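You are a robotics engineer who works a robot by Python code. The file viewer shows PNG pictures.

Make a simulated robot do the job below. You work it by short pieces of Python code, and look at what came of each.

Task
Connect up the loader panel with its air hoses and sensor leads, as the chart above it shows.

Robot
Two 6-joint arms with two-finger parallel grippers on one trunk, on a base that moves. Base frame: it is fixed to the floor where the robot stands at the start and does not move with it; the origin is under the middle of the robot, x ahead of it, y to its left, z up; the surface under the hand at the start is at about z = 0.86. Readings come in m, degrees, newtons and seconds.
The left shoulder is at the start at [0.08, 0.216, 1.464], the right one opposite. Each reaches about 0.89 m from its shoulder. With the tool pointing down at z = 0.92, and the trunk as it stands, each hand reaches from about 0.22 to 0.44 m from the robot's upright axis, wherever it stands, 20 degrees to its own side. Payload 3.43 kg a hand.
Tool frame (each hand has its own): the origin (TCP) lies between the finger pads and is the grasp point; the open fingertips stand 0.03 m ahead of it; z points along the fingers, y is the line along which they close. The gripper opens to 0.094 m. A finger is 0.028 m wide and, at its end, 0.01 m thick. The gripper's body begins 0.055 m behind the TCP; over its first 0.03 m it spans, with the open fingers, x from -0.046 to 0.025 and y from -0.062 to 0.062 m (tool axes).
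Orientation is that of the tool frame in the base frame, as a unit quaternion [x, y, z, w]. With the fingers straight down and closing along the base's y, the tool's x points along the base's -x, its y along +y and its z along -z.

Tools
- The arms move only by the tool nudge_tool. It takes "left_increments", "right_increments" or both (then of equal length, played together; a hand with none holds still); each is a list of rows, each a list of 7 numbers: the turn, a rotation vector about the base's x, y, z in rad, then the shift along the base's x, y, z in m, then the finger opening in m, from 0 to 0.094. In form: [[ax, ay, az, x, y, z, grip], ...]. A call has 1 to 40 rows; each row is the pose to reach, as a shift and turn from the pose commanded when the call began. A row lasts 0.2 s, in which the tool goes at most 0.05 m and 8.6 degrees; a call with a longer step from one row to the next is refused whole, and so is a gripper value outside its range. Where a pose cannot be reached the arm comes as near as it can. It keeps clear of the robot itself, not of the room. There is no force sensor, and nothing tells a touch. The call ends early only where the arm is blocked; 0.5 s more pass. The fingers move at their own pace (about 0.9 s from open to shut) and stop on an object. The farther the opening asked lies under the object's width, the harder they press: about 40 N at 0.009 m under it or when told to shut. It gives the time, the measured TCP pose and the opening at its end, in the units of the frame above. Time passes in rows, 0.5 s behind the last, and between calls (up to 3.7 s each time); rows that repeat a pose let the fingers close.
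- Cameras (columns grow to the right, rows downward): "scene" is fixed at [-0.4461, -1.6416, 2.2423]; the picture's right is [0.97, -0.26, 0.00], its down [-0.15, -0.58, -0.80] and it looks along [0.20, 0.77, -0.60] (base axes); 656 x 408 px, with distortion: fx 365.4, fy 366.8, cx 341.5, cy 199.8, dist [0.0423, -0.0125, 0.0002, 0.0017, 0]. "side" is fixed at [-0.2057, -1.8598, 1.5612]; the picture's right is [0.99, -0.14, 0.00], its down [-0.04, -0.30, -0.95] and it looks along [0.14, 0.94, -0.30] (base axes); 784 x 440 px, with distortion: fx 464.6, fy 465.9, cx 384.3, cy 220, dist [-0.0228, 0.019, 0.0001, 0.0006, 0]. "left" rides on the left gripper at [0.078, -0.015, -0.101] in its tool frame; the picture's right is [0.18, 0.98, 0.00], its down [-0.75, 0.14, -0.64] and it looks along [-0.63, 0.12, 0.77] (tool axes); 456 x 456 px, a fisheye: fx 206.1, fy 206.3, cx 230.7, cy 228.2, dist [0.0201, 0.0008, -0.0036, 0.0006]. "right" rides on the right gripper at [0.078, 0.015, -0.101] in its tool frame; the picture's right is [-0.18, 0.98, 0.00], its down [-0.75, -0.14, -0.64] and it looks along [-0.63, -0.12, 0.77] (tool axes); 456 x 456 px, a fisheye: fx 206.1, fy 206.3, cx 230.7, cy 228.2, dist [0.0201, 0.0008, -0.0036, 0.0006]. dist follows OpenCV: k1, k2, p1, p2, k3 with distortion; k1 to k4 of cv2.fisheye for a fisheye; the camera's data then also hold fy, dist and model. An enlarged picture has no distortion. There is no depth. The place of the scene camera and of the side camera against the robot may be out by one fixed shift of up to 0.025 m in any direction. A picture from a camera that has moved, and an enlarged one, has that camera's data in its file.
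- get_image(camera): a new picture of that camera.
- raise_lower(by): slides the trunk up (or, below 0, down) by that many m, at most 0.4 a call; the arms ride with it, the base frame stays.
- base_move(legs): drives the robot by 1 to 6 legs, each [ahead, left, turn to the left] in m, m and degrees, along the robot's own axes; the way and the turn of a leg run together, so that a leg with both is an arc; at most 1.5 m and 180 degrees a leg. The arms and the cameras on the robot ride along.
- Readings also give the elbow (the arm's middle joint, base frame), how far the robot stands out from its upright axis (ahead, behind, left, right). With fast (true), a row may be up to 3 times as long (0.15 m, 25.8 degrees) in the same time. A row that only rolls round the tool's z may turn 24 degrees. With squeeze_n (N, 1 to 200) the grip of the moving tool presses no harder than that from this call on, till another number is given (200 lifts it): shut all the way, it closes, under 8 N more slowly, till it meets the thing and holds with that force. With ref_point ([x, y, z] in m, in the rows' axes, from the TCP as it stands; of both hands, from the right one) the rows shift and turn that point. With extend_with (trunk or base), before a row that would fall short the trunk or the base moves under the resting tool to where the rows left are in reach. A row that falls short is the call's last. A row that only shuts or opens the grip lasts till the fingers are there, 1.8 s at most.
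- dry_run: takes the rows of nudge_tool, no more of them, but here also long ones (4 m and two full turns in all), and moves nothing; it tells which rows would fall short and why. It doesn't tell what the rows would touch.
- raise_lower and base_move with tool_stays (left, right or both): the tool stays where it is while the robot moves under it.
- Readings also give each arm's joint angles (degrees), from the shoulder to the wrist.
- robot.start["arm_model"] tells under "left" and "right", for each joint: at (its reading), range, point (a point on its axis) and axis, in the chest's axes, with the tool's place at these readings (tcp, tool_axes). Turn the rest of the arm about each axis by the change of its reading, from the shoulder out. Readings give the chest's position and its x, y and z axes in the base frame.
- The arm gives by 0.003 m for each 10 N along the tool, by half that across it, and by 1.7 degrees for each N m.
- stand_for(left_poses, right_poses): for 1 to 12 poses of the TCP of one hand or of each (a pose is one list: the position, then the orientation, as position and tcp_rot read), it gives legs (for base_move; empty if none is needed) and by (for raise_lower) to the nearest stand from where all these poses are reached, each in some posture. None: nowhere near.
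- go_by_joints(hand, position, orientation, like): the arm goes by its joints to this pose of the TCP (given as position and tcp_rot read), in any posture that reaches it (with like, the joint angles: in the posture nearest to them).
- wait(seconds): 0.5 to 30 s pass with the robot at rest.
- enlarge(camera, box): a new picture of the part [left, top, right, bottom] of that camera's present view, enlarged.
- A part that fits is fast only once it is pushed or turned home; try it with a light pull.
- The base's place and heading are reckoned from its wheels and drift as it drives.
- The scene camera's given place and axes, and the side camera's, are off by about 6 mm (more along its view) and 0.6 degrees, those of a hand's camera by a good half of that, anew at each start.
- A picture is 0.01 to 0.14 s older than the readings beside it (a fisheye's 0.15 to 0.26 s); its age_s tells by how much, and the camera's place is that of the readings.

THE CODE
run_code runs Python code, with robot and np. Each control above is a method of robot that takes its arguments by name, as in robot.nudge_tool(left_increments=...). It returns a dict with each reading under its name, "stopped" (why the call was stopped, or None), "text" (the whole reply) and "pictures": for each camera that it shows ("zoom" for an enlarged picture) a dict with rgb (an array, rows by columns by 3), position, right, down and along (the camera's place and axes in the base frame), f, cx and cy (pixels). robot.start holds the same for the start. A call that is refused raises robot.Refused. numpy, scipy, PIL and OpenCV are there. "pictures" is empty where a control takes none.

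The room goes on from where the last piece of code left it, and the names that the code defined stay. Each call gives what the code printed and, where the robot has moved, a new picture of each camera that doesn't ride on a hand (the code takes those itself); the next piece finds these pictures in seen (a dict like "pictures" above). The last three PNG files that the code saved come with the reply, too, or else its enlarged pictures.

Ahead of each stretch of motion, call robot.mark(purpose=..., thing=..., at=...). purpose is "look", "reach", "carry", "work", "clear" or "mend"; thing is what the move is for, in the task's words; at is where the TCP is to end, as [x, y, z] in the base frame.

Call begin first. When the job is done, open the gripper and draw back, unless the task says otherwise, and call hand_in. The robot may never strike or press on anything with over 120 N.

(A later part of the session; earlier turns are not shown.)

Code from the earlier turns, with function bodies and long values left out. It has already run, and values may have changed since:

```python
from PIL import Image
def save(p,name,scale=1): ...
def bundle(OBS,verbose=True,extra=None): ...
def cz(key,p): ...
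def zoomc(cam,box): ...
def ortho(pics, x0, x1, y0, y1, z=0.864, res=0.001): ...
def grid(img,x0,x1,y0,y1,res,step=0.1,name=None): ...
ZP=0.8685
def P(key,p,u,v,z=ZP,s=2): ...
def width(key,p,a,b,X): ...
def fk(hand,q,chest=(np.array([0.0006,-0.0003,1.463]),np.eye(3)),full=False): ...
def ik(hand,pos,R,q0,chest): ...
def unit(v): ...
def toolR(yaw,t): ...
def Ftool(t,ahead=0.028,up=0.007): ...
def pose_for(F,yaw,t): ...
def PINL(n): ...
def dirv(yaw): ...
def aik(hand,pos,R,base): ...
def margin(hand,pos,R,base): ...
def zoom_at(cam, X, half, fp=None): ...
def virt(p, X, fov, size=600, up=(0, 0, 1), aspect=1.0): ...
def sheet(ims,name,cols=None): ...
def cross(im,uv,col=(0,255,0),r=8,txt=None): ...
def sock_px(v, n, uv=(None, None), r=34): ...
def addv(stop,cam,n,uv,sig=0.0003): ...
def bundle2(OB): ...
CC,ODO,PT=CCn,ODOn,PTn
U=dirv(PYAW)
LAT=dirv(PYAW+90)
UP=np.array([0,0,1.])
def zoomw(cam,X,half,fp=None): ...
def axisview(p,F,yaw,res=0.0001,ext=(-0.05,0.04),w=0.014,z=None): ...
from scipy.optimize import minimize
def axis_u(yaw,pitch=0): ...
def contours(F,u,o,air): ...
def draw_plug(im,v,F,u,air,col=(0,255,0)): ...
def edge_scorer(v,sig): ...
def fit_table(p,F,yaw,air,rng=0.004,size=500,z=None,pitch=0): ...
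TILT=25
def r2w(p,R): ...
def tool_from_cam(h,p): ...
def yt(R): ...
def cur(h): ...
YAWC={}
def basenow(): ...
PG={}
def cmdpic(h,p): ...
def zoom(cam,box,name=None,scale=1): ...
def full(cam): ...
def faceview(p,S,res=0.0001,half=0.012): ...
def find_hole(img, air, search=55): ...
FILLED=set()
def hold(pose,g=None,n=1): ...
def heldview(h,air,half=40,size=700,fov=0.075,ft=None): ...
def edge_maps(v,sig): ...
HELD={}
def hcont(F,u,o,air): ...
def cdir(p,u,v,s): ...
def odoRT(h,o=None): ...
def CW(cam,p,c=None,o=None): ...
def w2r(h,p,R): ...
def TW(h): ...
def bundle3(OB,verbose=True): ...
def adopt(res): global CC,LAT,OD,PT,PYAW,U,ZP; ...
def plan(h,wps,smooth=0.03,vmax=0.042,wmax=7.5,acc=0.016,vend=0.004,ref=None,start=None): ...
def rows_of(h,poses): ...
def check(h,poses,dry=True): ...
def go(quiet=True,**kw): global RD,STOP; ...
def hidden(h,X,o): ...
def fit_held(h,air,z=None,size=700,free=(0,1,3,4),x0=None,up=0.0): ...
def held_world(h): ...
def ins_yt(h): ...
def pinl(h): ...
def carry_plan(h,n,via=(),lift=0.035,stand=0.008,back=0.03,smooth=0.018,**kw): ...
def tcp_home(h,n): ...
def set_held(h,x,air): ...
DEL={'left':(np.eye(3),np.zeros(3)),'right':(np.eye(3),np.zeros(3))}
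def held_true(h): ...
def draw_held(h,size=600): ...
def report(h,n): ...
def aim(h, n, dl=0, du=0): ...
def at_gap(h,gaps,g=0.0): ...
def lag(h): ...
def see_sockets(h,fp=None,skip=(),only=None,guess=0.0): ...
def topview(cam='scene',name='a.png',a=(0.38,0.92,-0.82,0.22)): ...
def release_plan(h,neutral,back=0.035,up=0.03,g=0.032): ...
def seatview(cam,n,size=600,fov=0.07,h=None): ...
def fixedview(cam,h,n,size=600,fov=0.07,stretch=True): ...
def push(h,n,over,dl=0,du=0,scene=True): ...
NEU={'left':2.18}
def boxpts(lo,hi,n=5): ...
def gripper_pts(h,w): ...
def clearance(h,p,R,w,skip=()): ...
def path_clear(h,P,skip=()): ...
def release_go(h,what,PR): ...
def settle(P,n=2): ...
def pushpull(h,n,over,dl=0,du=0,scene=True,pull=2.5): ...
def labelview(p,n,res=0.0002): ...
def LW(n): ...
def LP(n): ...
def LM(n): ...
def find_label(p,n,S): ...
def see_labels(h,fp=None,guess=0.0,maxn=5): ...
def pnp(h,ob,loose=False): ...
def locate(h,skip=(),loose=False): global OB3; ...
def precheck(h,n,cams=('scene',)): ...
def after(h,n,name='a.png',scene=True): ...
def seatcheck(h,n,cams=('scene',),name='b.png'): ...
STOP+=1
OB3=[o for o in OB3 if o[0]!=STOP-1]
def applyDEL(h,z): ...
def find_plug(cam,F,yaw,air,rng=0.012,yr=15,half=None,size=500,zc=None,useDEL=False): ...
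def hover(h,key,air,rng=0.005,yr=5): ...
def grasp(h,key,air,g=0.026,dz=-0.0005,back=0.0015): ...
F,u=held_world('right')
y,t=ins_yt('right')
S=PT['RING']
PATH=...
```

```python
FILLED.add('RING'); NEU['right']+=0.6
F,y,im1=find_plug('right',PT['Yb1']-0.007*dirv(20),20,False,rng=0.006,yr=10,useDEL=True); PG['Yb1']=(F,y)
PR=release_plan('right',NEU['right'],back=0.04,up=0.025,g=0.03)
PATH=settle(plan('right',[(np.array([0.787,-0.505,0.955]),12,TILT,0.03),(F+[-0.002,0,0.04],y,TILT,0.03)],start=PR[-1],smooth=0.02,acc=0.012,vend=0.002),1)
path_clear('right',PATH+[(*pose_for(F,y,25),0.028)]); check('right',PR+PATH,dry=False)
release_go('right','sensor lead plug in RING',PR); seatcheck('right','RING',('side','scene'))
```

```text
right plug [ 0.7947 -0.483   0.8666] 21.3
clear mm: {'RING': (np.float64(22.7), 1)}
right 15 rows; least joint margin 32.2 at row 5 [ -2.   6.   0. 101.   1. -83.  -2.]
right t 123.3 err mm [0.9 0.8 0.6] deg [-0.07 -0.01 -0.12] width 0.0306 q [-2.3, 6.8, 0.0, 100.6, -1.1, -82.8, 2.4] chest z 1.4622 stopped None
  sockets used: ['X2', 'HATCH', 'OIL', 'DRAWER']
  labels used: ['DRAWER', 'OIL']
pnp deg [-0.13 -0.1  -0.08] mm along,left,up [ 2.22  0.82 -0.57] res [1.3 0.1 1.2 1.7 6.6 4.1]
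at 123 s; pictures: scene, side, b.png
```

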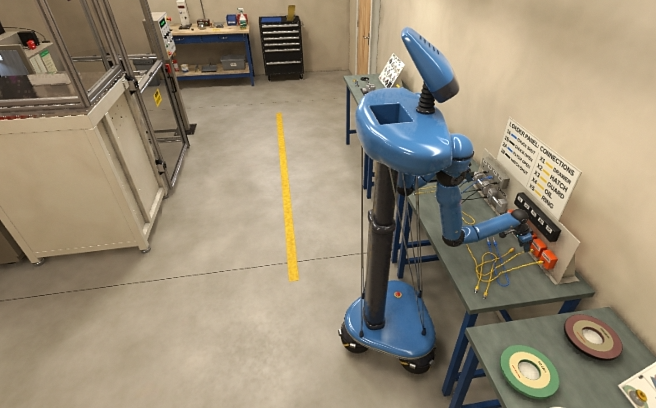

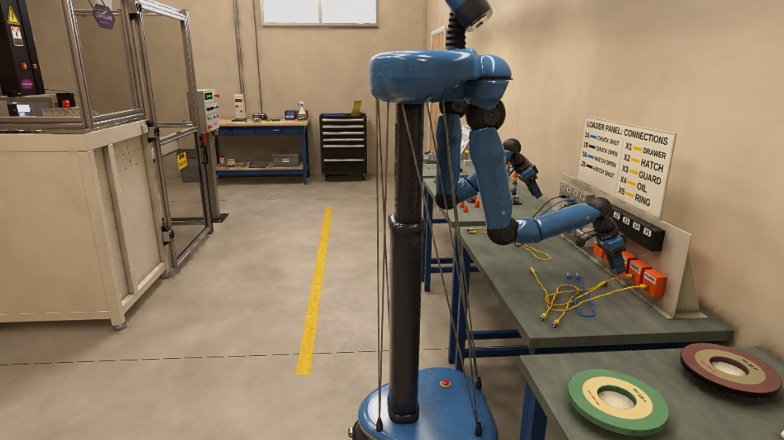

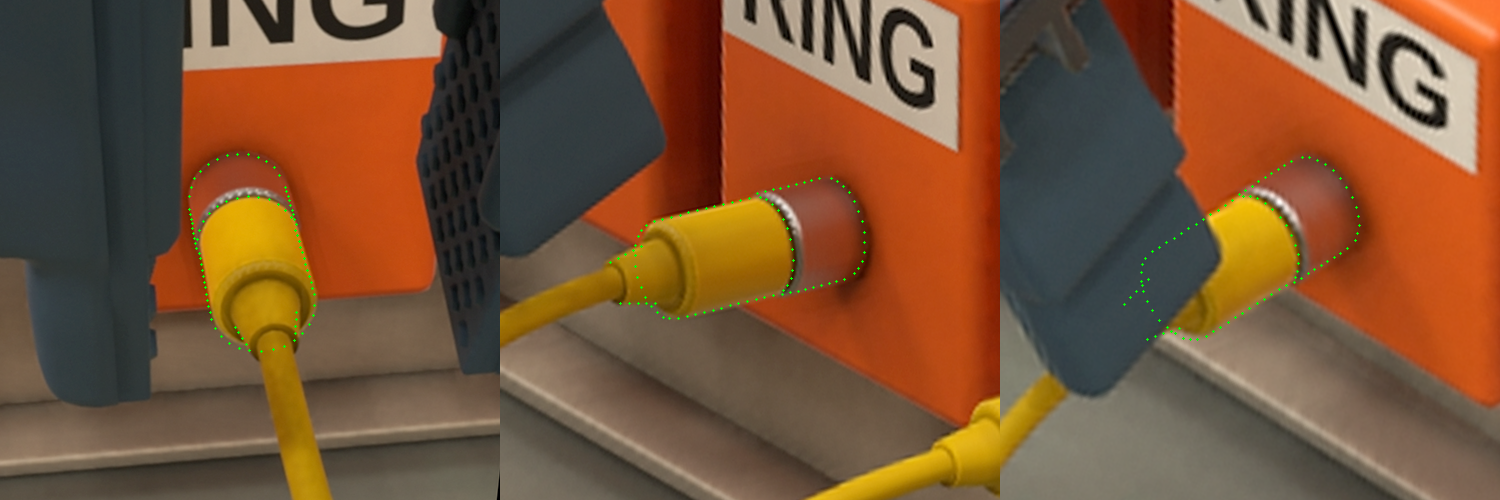

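```python
F,y=PG['Yb1']; OB3=[o for o in OB3 if o[0]!=STOP]
robot.mark(purpose='reach',thing='free plug of the second sensor lead',at=pose_for(F,y,TILT)[0].tolist())
go(right=PATH); hover('right','Yb1',False)
```

```text
right t 125.1 err mm [ 0.5  0.7 -0.4] deg [ 0.19 -0.01 -0.09] width 0.0306 q [-6.9, 7.5, 0.0, 90.8, 8.1, -74.7, -19.0] chest z 1.4622 stopped None
  sockets used: ['CS', 'HATCH', 'OIL', 'DRAWER']
  labels used: ['GUARD']
pnp deg [-0.13 -0.12 -0.63] mm along,left,up [-0.86 -1.13  3.9 ] res [0.2 0.3 0.4 0.3 1.1]
right plug [ 0.7951 -0.4825  0.8666] 21.8
moved by [0.4 0.5 0. ] 0.4
at 125 s; pictures: scene, side, a.png
```

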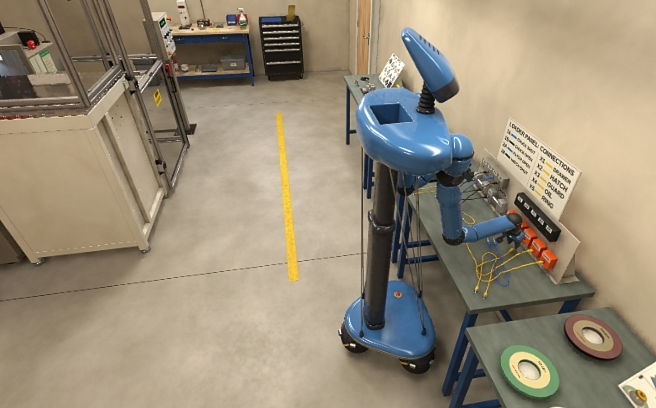

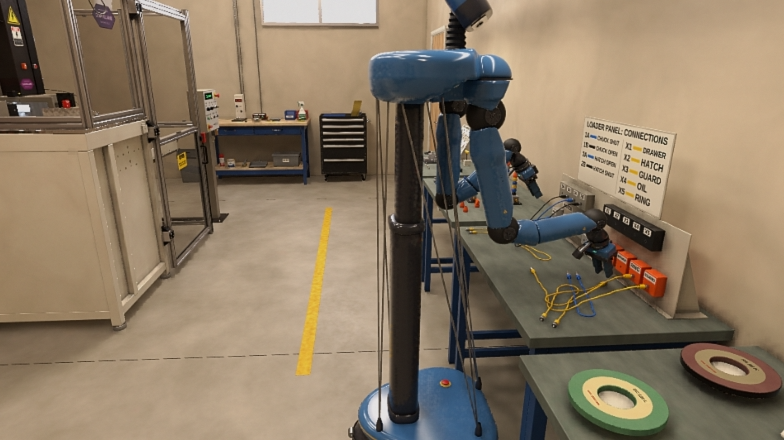

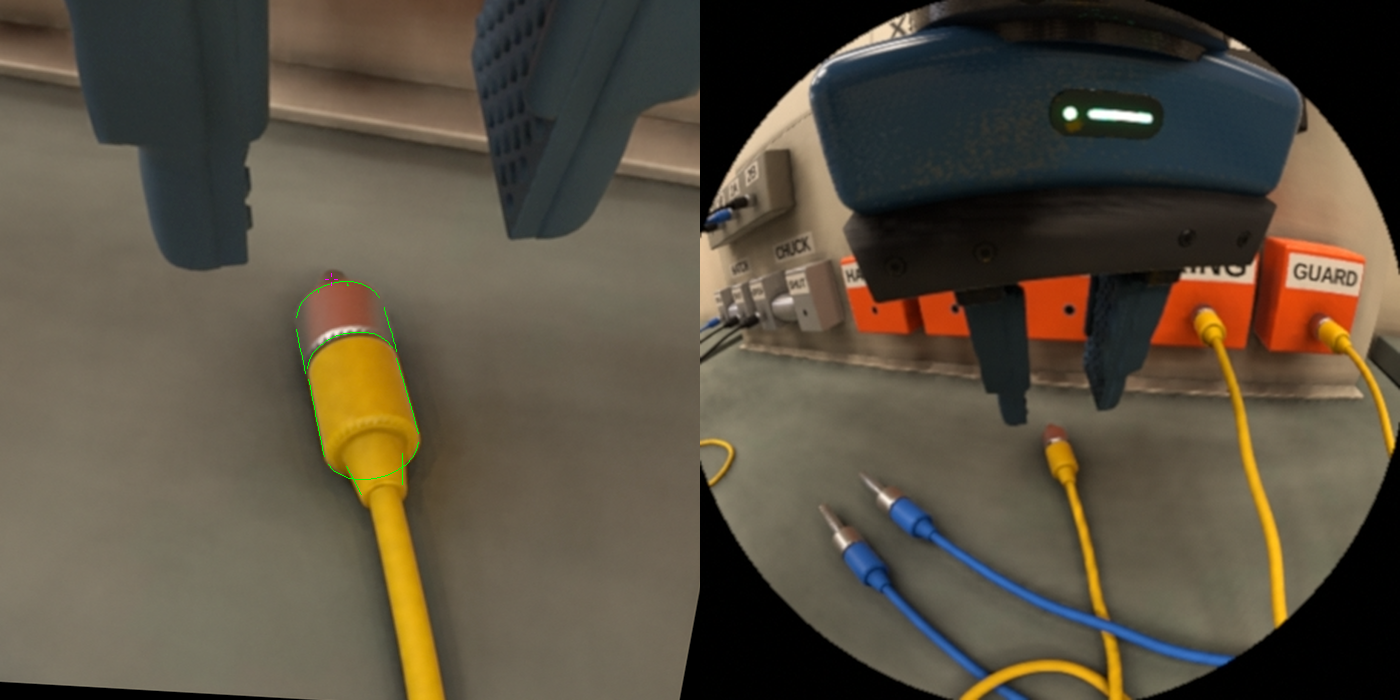

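```python
OB3=[o for o in OB3 if o[0]!=STOP]
grasp('right','Yb1',False,g=0.03,dz=-0.0007,back=0.001)
```

```text
right t 127.3 err mm [-0.4  0.3  0.2] deg [ 0.1  -0.05 -0.06] width 0.0128 q [-6.7, 7.9, 0.0, 83.2, 8.7, -67.7, -20.8] chest z 1.4622 stopped None
  sockets used: ['CS']
  labels used: ['CS']
pnp deg [ 0.11 -0.08  0.13] mm along,left,up [-0.5   0.31  0.62] res [0.2 0.5]
up by landmarks 0.02
held right along,left,up mm, yaw,pitch deg [ 0.63  0.06  0.02 -1.48  0.1 ] score 2.622
held right along,left,up mm, yaw,pitch deg [0.84 0.17 0.02 0.   0.6 ] score 2.481
at 127 s; pictures: scene, side, a.png
```

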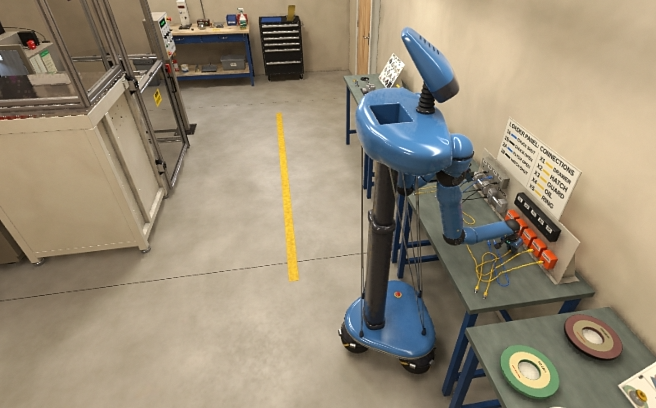

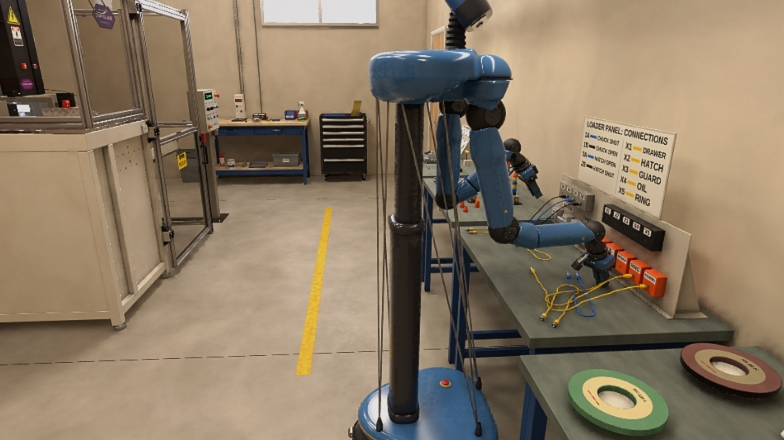

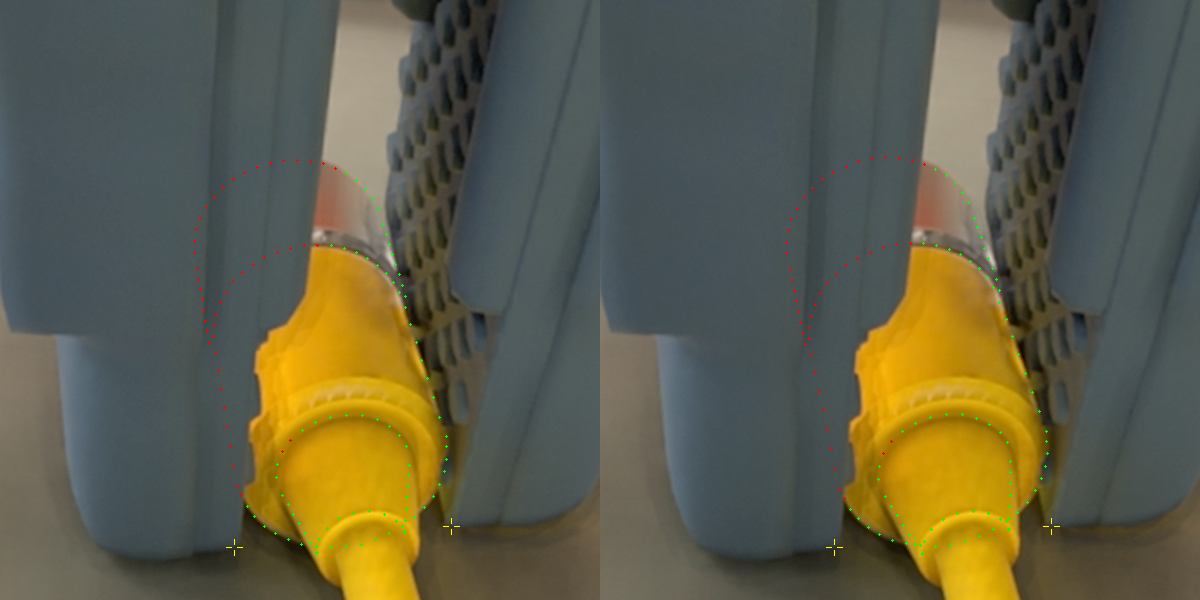

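```python
set_held('right',[0.8,-0.15,0.0,0.0,0.4],False)
robot.mark(purpose='carry',thing='sensor lead plug to X5',at=tcp_home('right','X5'))
PATH=settle(carry_plan('right','X5',via=[((0.775,-0.485,0.99),18),((0.775,-0.56,1.06),3)],lift=0.04,back=0.022,smooth=0.02,acc=0.011,vend=0.002),2); path_clear('right',PATH)
if check('right',PATH): go(right=PATH); precheck('right','X5',('scene','side')); z=zoomw('side',np.array([0.64,-0.54,0.9]),38); save(z,'b.png',2)
```

```text
clear mm: {'up': (np.float64(20.4), 11), 'RING': (np.float64(26.9), 0)}
right 14 rows; least joint margin 13.0 at row 8 [   1.   12.    0.  114.   -2. -102.    3.]
every row is in reach
right t 130.2 err mm [ 0.3 -1.5  1.5] deg [ 0.06 -0.25 -0.24] width 0.0128 q [1.9, 16.2, 0.0, 108.9, 0.8, -100.3, -1.4] chest z 1.4622 stopped None
reading minus command along,left,up [ 0.4 -1.5  1.5]
  sockets used: ['X1', 'X2', 'X3', 'X4', 'HATCH', 'OIL', 'DRAWER']
  labels used: ['X4', 'X3']
pnp deg [ 0.01 -0.05 -0.14] mm along,left,up [ 0.51 -0.68  1.13] res [0.6 0.4 0.2 0.3 0.3 0.2 0.3 0.6 0.2]
tip vs X5 along,left,up mm [-7.47 -0.76  1.16] axis yaw,pitch [-0.14  0.05]
at 130 s; pictures: scene, side, a.png, b.png
```

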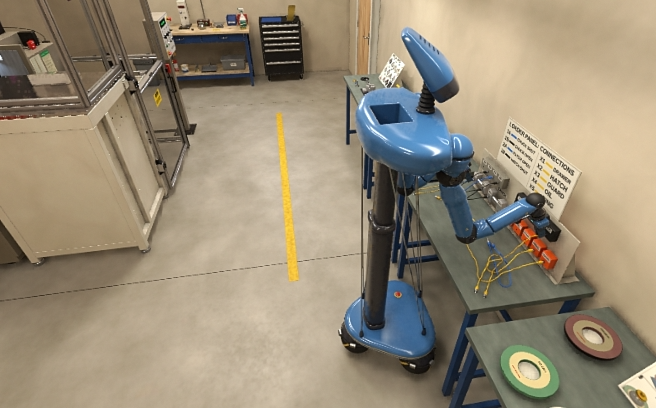

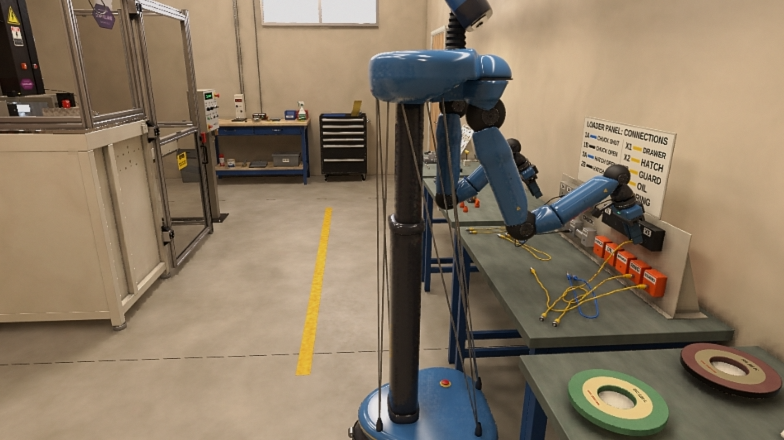

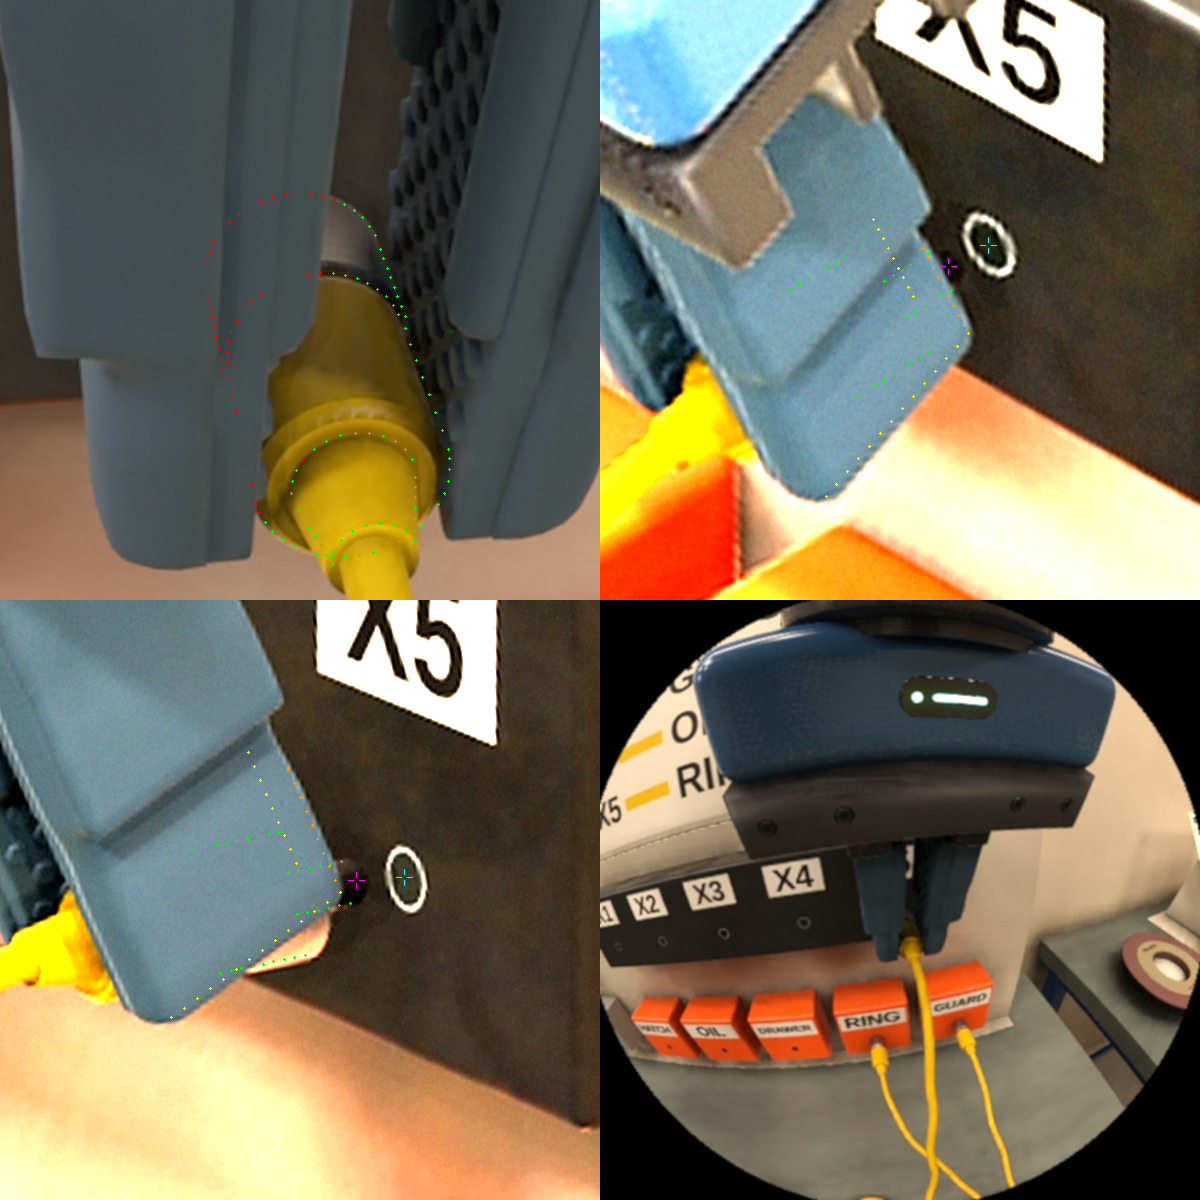

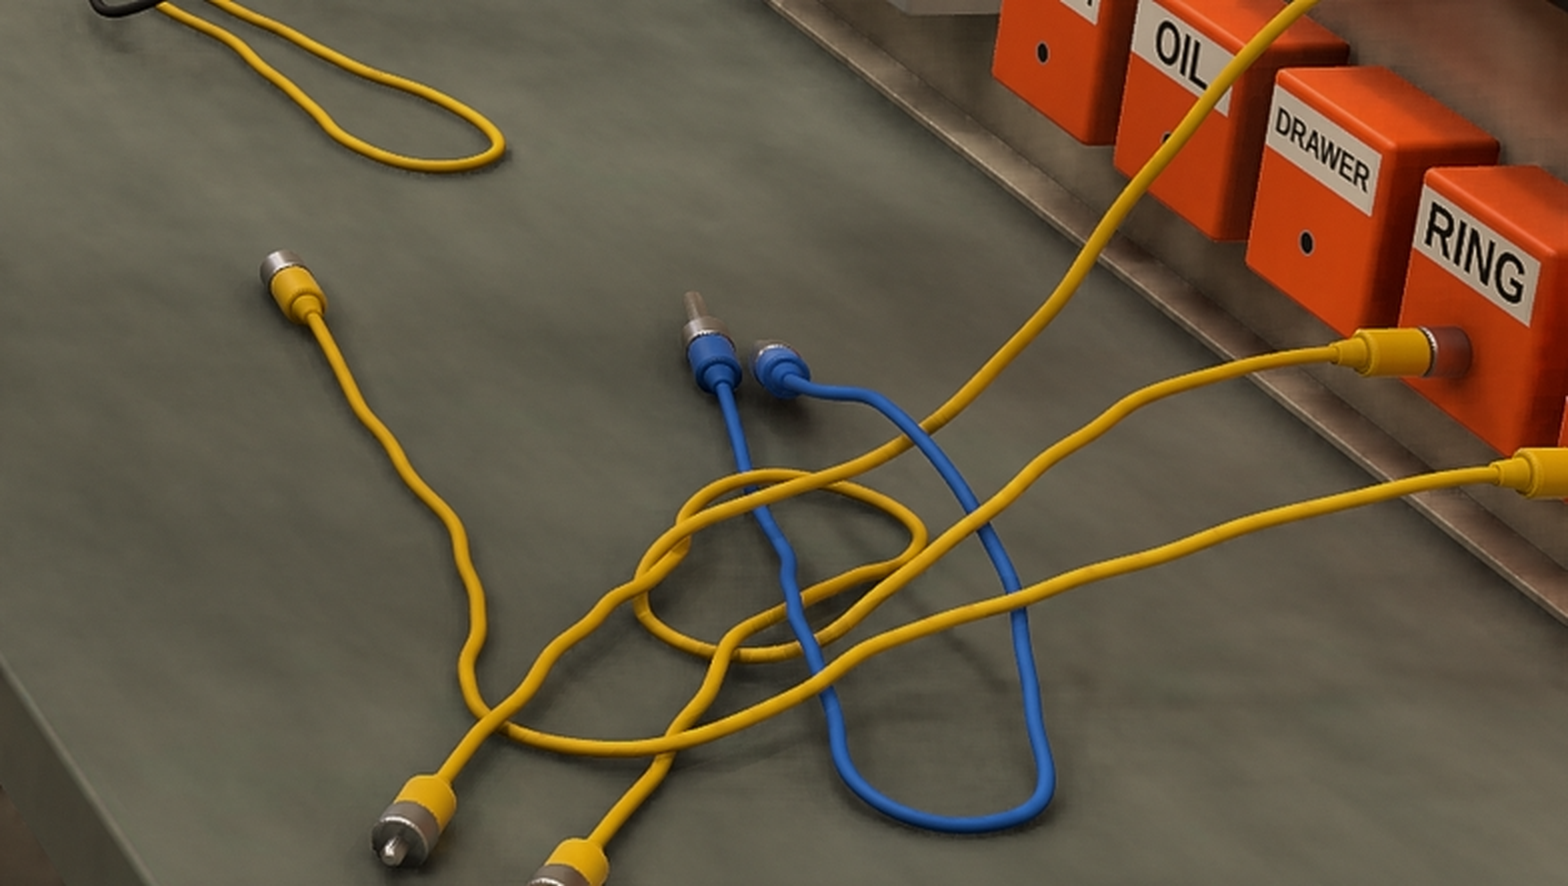

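```python
robot.mark(purpose='work',thing='sensor lead plug into X5 (lead from RING)',at=[float(v) for v in tcp_home('right','X5')])
pushpull('right','X5',6.5,du=0.1,scene=('scene','side'),pull=1.8)
```

```text
right t 133.1 err mm [ 2.9 -1.7  1. ] deg [-0.21 -0.18 -0.21] width 0.0128 q [1.6, 18.4, 0.0, 105.5, 0.5, -99.2, -1.5] chest z 1.4642 stopped None
reading minus command along,left,up [ 3.  -1.5  1. ]
  sockets used: ['X2', 'X3', 'X4', 'HATCH', 'OIL', 'DRAWER']
  labels used: ['X4', 'X3']
pnp deg [-0.24  0.16 -0.08] mm along,left,up [ 1.05 -0.62  1.47] res [1.1 1.  0.4 0.2 0.3 0.5 2.1 1.4]
tip vs X5 along,left,up mm [8.18 0.01 0.3 ] axis yaw,pitch [ 0.06 -0.2 ]
gap of ferrule mm 0.82
at 133 s; pictures: scene, side, a.png
```

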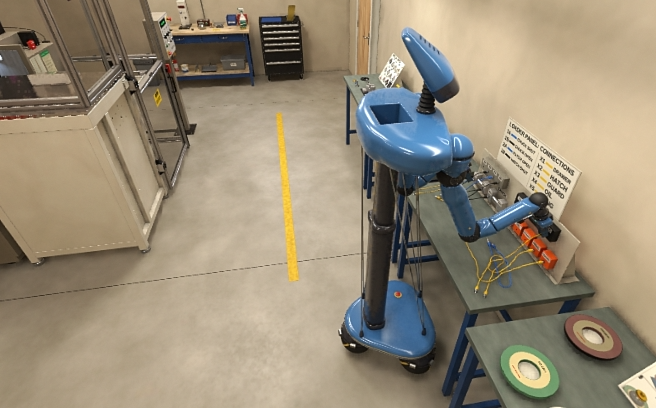

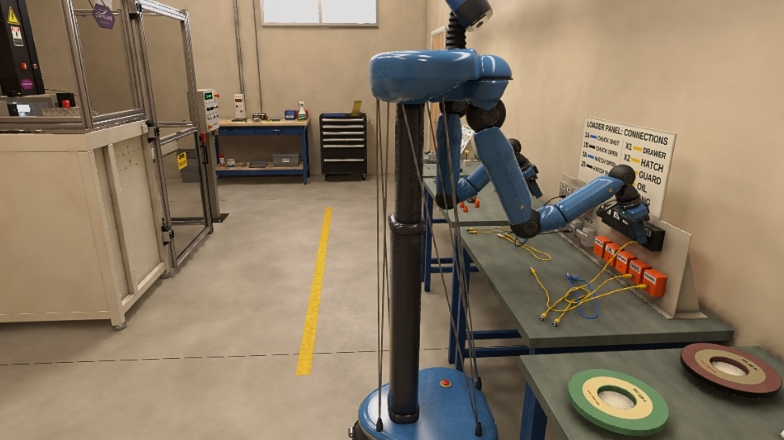

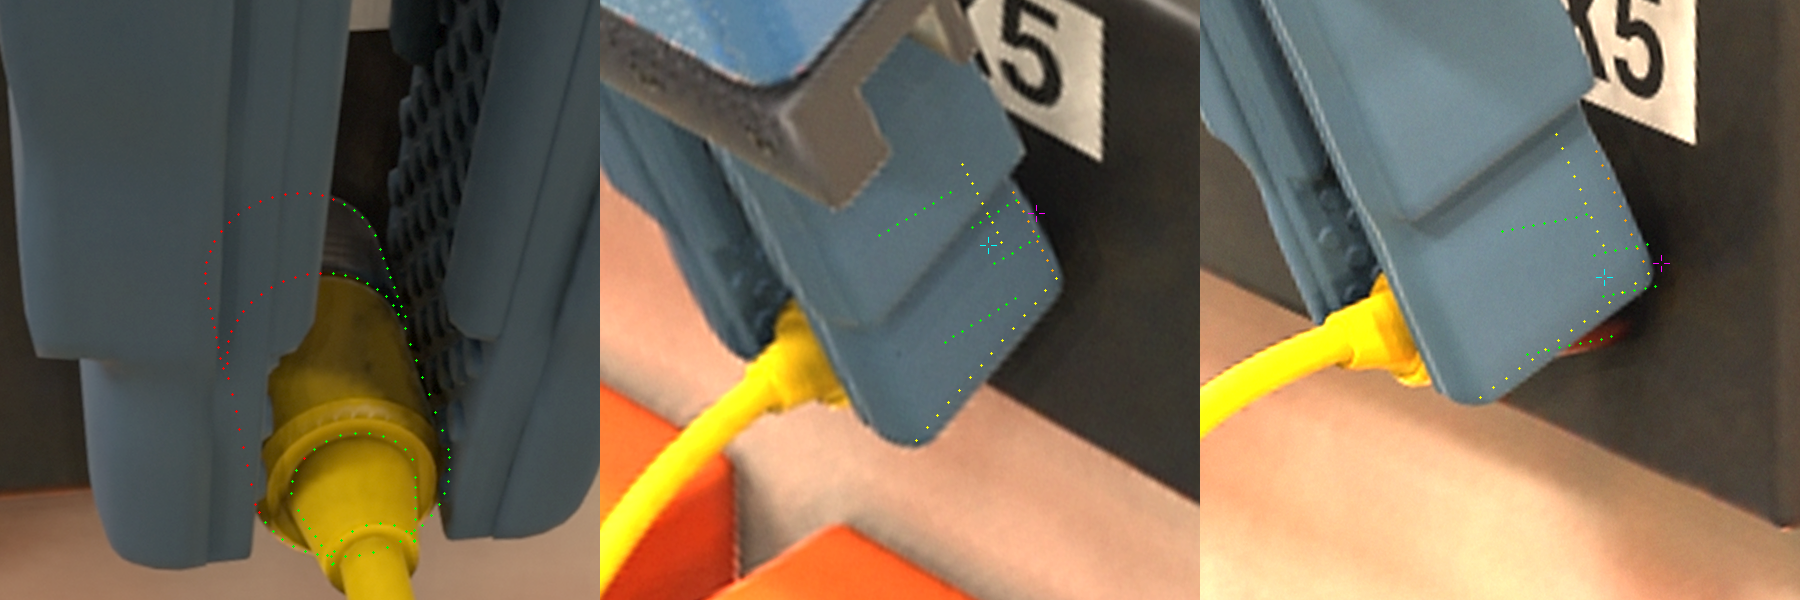

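```python
import inspect
print(FILLED, NEU)
topview('scene','a.png')
```

```text
{'HS', 'RING', 'GUARD', 'CO', '2A', 'HO', '2B', '1B'} {'left': np.float64(-0.2645379748616486), 'right': np.float64(-0.5290420327711959)}
at 133 s; pictures: a.png
```

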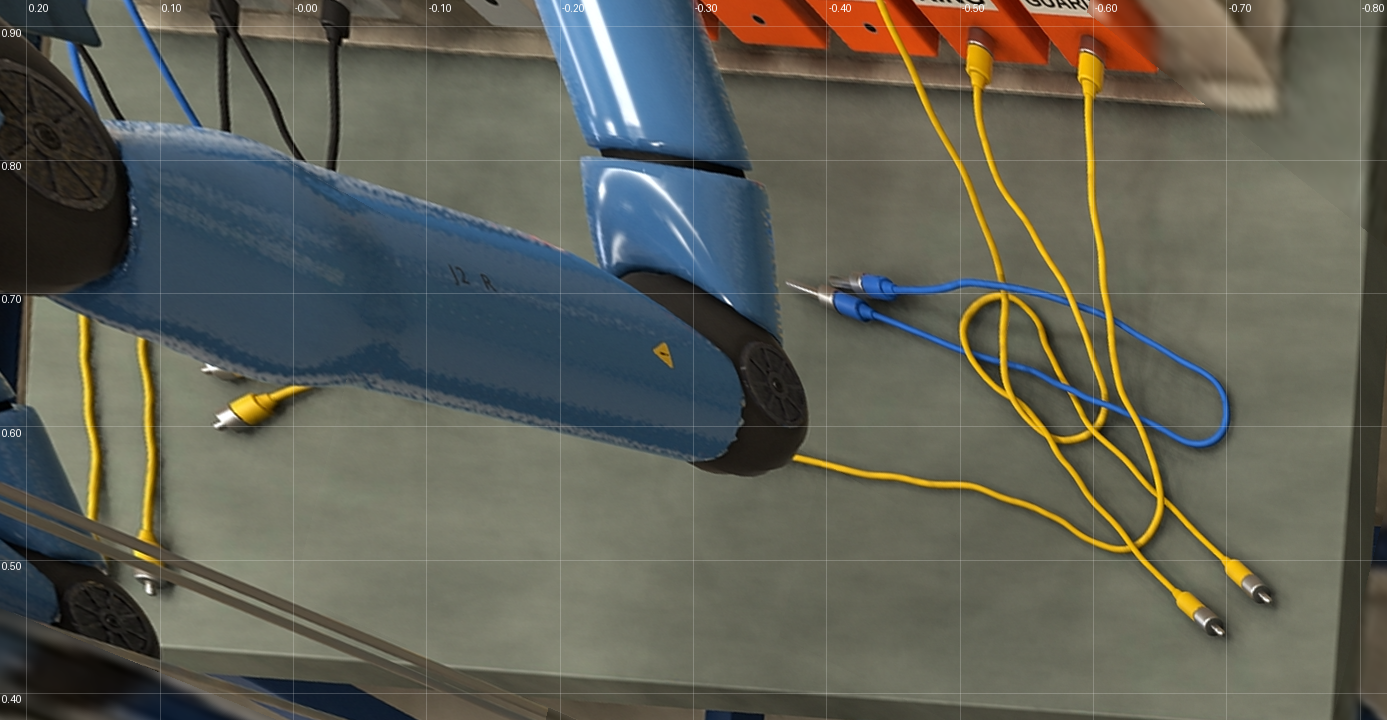

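```python
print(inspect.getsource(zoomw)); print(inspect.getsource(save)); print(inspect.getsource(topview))
p=zoomw('scene',np.array([0.61,-0.57,0.865]),0.16); save(p,'a.png',2)
p=zoomw('side',np.array([0.61,-0.57,0.865]),0.17); save(p,'b.png',2)
```

```text
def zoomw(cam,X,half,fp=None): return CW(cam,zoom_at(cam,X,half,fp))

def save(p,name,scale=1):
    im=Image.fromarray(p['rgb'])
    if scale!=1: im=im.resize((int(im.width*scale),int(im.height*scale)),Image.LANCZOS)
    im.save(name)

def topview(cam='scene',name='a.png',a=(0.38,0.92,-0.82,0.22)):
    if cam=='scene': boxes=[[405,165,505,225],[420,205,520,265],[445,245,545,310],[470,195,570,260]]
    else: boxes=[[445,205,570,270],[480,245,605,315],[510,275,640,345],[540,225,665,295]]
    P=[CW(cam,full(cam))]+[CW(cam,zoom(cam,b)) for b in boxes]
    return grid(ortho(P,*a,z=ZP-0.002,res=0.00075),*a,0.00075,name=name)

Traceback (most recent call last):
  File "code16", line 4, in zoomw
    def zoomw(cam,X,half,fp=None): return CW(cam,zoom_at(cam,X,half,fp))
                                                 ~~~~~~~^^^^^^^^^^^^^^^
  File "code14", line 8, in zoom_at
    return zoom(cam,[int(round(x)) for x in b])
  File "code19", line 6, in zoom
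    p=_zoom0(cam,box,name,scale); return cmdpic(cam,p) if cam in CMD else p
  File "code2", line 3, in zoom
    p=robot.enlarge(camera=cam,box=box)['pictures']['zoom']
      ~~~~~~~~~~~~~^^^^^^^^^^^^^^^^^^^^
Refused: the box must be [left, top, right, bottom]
at 133 s; pictures: none, as the robot has not moved
```

```python
p=zoomw('scene',np.array([0.61,-0.57,0.865]),32); print(p['rgb'].shape); save(p,'a.png',2)
p=zoomw('side',np.array([0.61,-0.57,0.865]),48); save(p,'b.png',2)
```

```text
(412, 656, 3)
at 133 s; pictures: a.png, b.png
```

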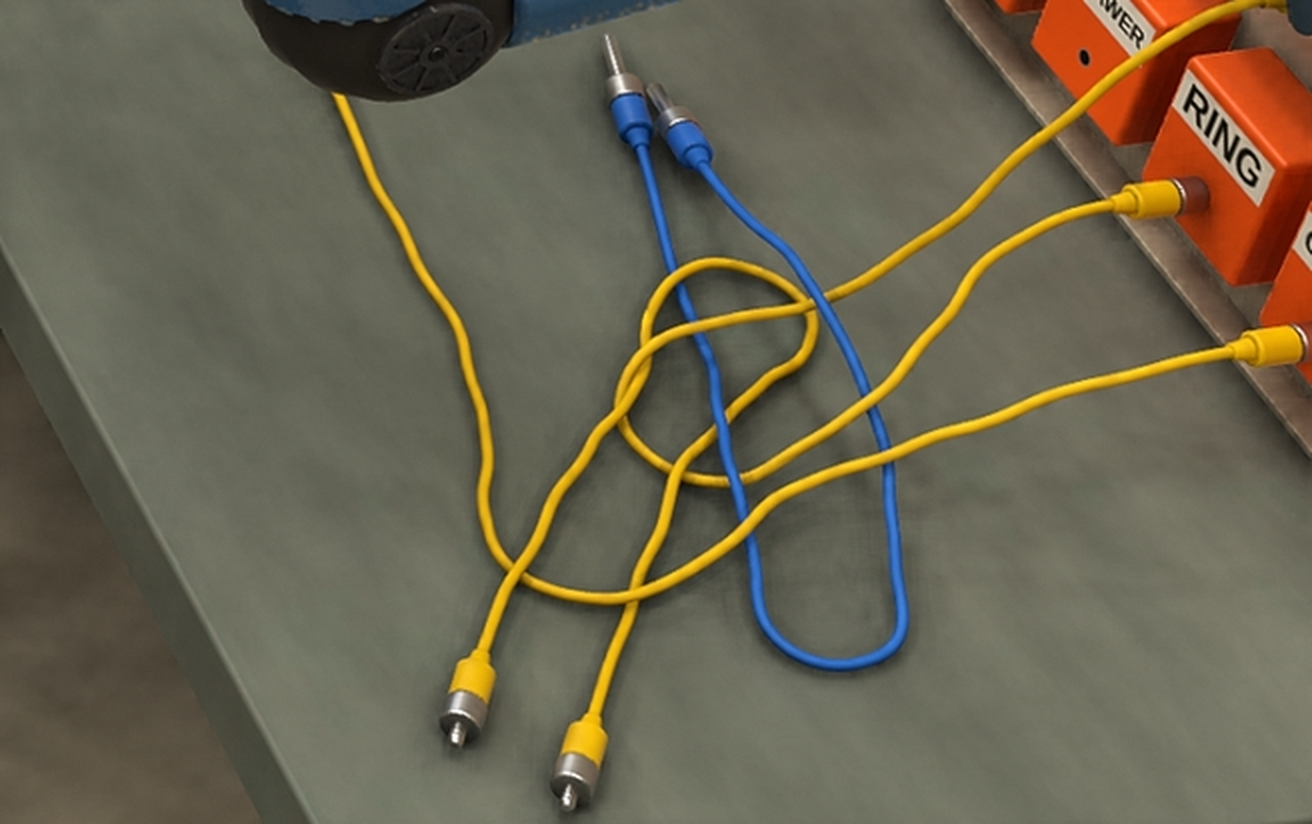

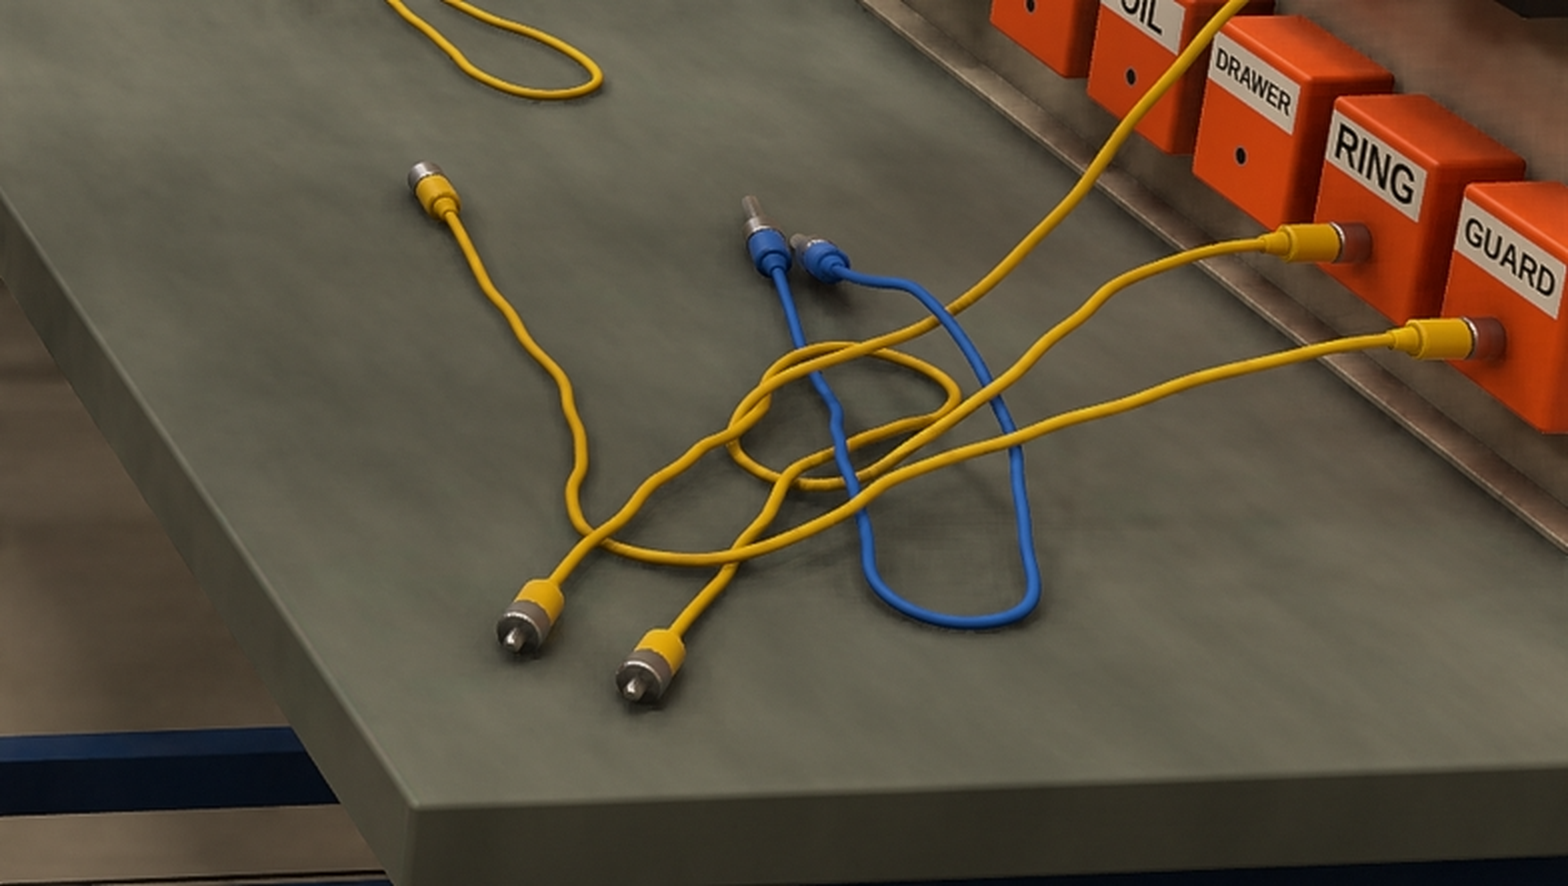

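```python
p=zoomw('scene',np.array([0.68,-0.49,0.87]),16); a=Image.fromarray(p['rgb']).resize((1100,690),Image.LANCZOS); a.save('a.png')
p=zoomw('side',np.array([0.68,-0.49,0.87]),22); b=Image.fromarray(p['rgb']).resize((1230,690),Image.LANCZOS); b.save('b.png')
fp=full('left'); Image.fromarray(np.rot90(fp['rgb'],2)).resize((900,900),Image.LANCZOS).save('c.png')
```

```text
at 133 s; pictures: a.png, b.png, c.png
```

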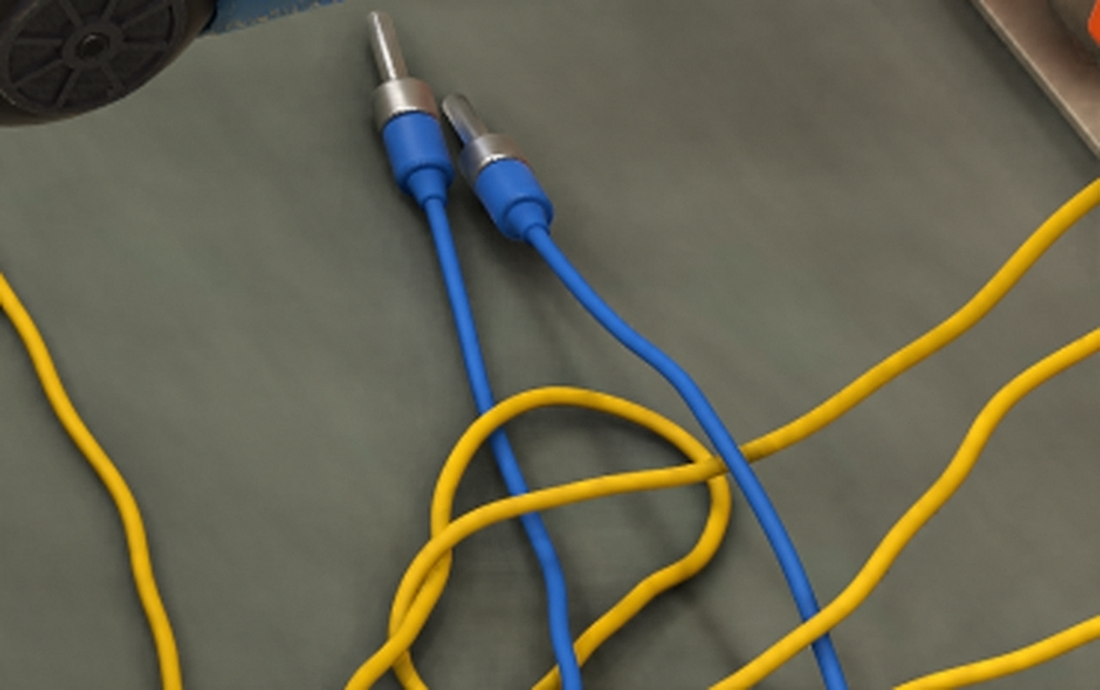

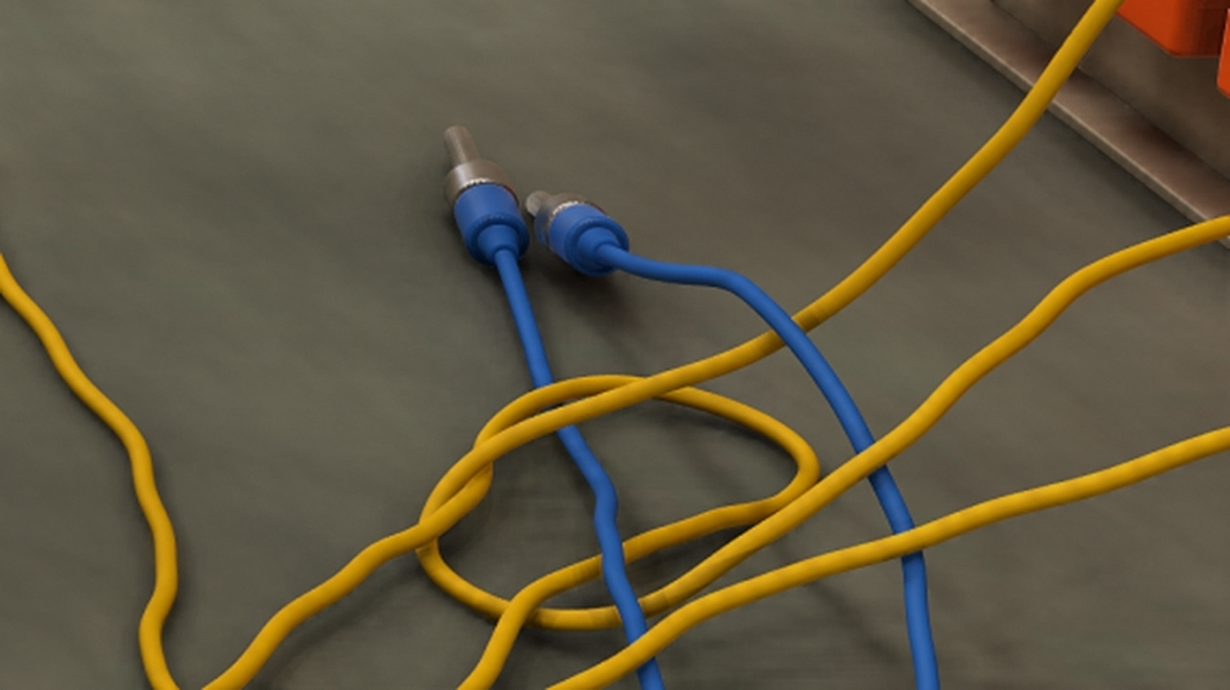

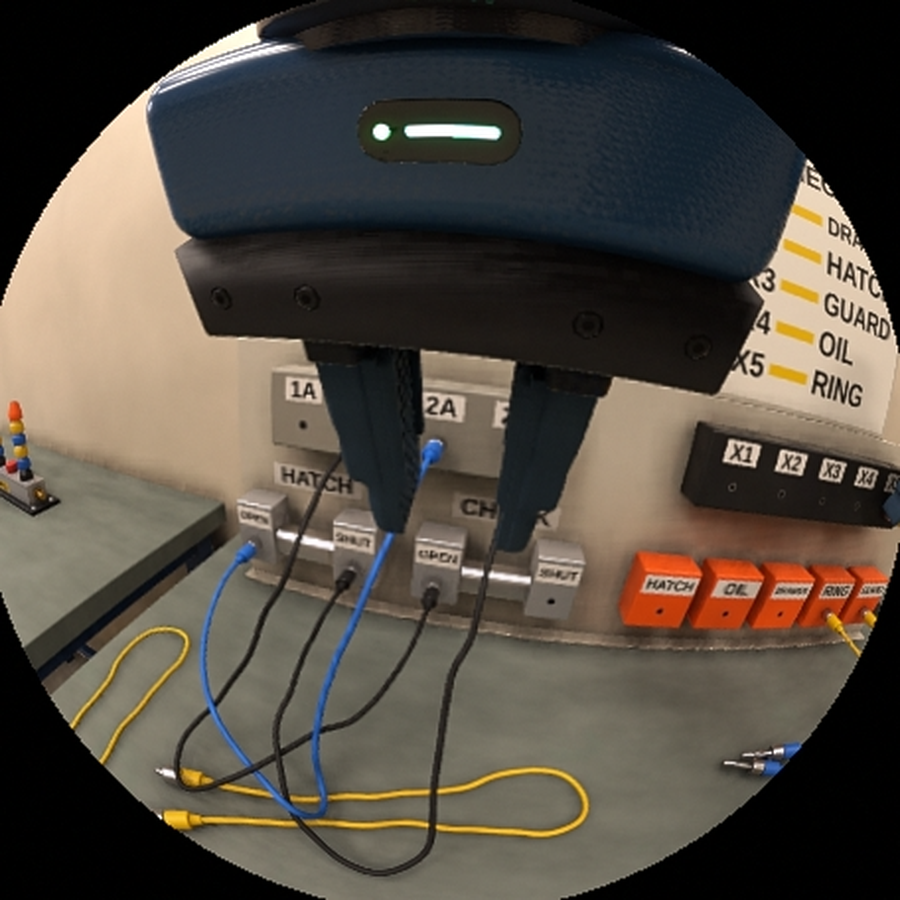

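```python
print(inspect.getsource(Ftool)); print(Ftool(TILT)); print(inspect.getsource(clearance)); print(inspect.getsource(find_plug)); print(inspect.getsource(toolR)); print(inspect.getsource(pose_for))
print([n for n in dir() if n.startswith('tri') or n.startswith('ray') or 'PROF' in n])
```

```text
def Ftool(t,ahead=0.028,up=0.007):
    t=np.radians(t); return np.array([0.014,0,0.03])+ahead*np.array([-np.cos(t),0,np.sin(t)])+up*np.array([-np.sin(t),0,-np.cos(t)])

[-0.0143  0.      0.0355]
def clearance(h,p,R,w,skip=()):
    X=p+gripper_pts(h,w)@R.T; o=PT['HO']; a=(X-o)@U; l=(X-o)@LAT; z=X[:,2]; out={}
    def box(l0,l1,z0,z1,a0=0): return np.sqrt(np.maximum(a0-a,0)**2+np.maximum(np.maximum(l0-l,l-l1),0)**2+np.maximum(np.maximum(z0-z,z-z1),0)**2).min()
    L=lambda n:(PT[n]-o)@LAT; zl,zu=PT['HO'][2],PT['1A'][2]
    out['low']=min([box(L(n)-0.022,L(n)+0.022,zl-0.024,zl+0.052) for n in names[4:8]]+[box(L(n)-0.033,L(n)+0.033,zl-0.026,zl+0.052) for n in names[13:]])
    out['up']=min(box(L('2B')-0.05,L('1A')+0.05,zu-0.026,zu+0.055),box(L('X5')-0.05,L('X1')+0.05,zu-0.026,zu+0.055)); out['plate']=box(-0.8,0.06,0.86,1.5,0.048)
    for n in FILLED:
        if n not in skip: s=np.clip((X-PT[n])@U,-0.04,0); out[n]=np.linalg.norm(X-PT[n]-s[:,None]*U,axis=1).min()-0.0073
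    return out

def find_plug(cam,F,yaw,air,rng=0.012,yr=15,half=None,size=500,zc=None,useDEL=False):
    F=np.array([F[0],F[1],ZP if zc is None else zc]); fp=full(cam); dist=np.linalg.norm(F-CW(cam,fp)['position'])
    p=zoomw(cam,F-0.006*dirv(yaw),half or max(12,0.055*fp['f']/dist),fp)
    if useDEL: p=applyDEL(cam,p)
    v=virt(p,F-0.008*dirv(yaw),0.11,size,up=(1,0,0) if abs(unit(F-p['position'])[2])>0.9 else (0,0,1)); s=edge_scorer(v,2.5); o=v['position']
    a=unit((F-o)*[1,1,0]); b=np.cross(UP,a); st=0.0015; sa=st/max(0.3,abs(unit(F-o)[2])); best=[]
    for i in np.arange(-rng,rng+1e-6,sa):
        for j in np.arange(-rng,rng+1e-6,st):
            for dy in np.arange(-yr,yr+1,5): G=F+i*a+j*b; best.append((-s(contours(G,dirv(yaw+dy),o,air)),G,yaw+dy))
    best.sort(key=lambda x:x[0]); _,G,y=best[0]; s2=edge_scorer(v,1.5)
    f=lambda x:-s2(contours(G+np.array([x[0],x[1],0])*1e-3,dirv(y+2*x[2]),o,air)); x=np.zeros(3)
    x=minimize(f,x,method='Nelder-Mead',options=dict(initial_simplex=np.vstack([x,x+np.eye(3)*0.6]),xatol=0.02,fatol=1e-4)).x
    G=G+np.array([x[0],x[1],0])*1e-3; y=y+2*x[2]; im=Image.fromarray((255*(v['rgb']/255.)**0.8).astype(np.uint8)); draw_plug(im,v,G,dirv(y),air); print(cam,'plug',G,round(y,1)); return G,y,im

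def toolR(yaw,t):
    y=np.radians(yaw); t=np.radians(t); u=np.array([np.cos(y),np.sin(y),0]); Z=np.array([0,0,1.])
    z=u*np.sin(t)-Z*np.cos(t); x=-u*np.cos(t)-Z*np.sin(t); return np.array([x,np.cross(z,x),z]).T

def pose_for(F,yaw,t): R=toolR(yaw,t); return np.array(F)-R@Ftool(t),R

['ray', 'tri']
at 133 s; pictures: none, as the robot has not moved
```

```python
ps=zoomw('scene',np.array([0.68,-0.49,0.87]),16); pd=zoomw('side',np.array([0.68,-0.49,0.87]),22)
print(ps['rgb'].shape,pd['rgb'].shape)
F,y,im=find_plug('scene',(0.697,-0.402),65,True); PG['Ba1']=(F,y)
F2,y2,im2=find_plug('side',F,y,True,rng=0.006)
sheet([im,im2],'a.png')
```

```text
(412, 656, 3) (443, 784, 3)
scene plug [ 0.6961 -0.4012  0.8666] 69.6
side plug [ 0.6958 -0.4021  0.8666] 69.2
at 133 s; pictures: a.png
```

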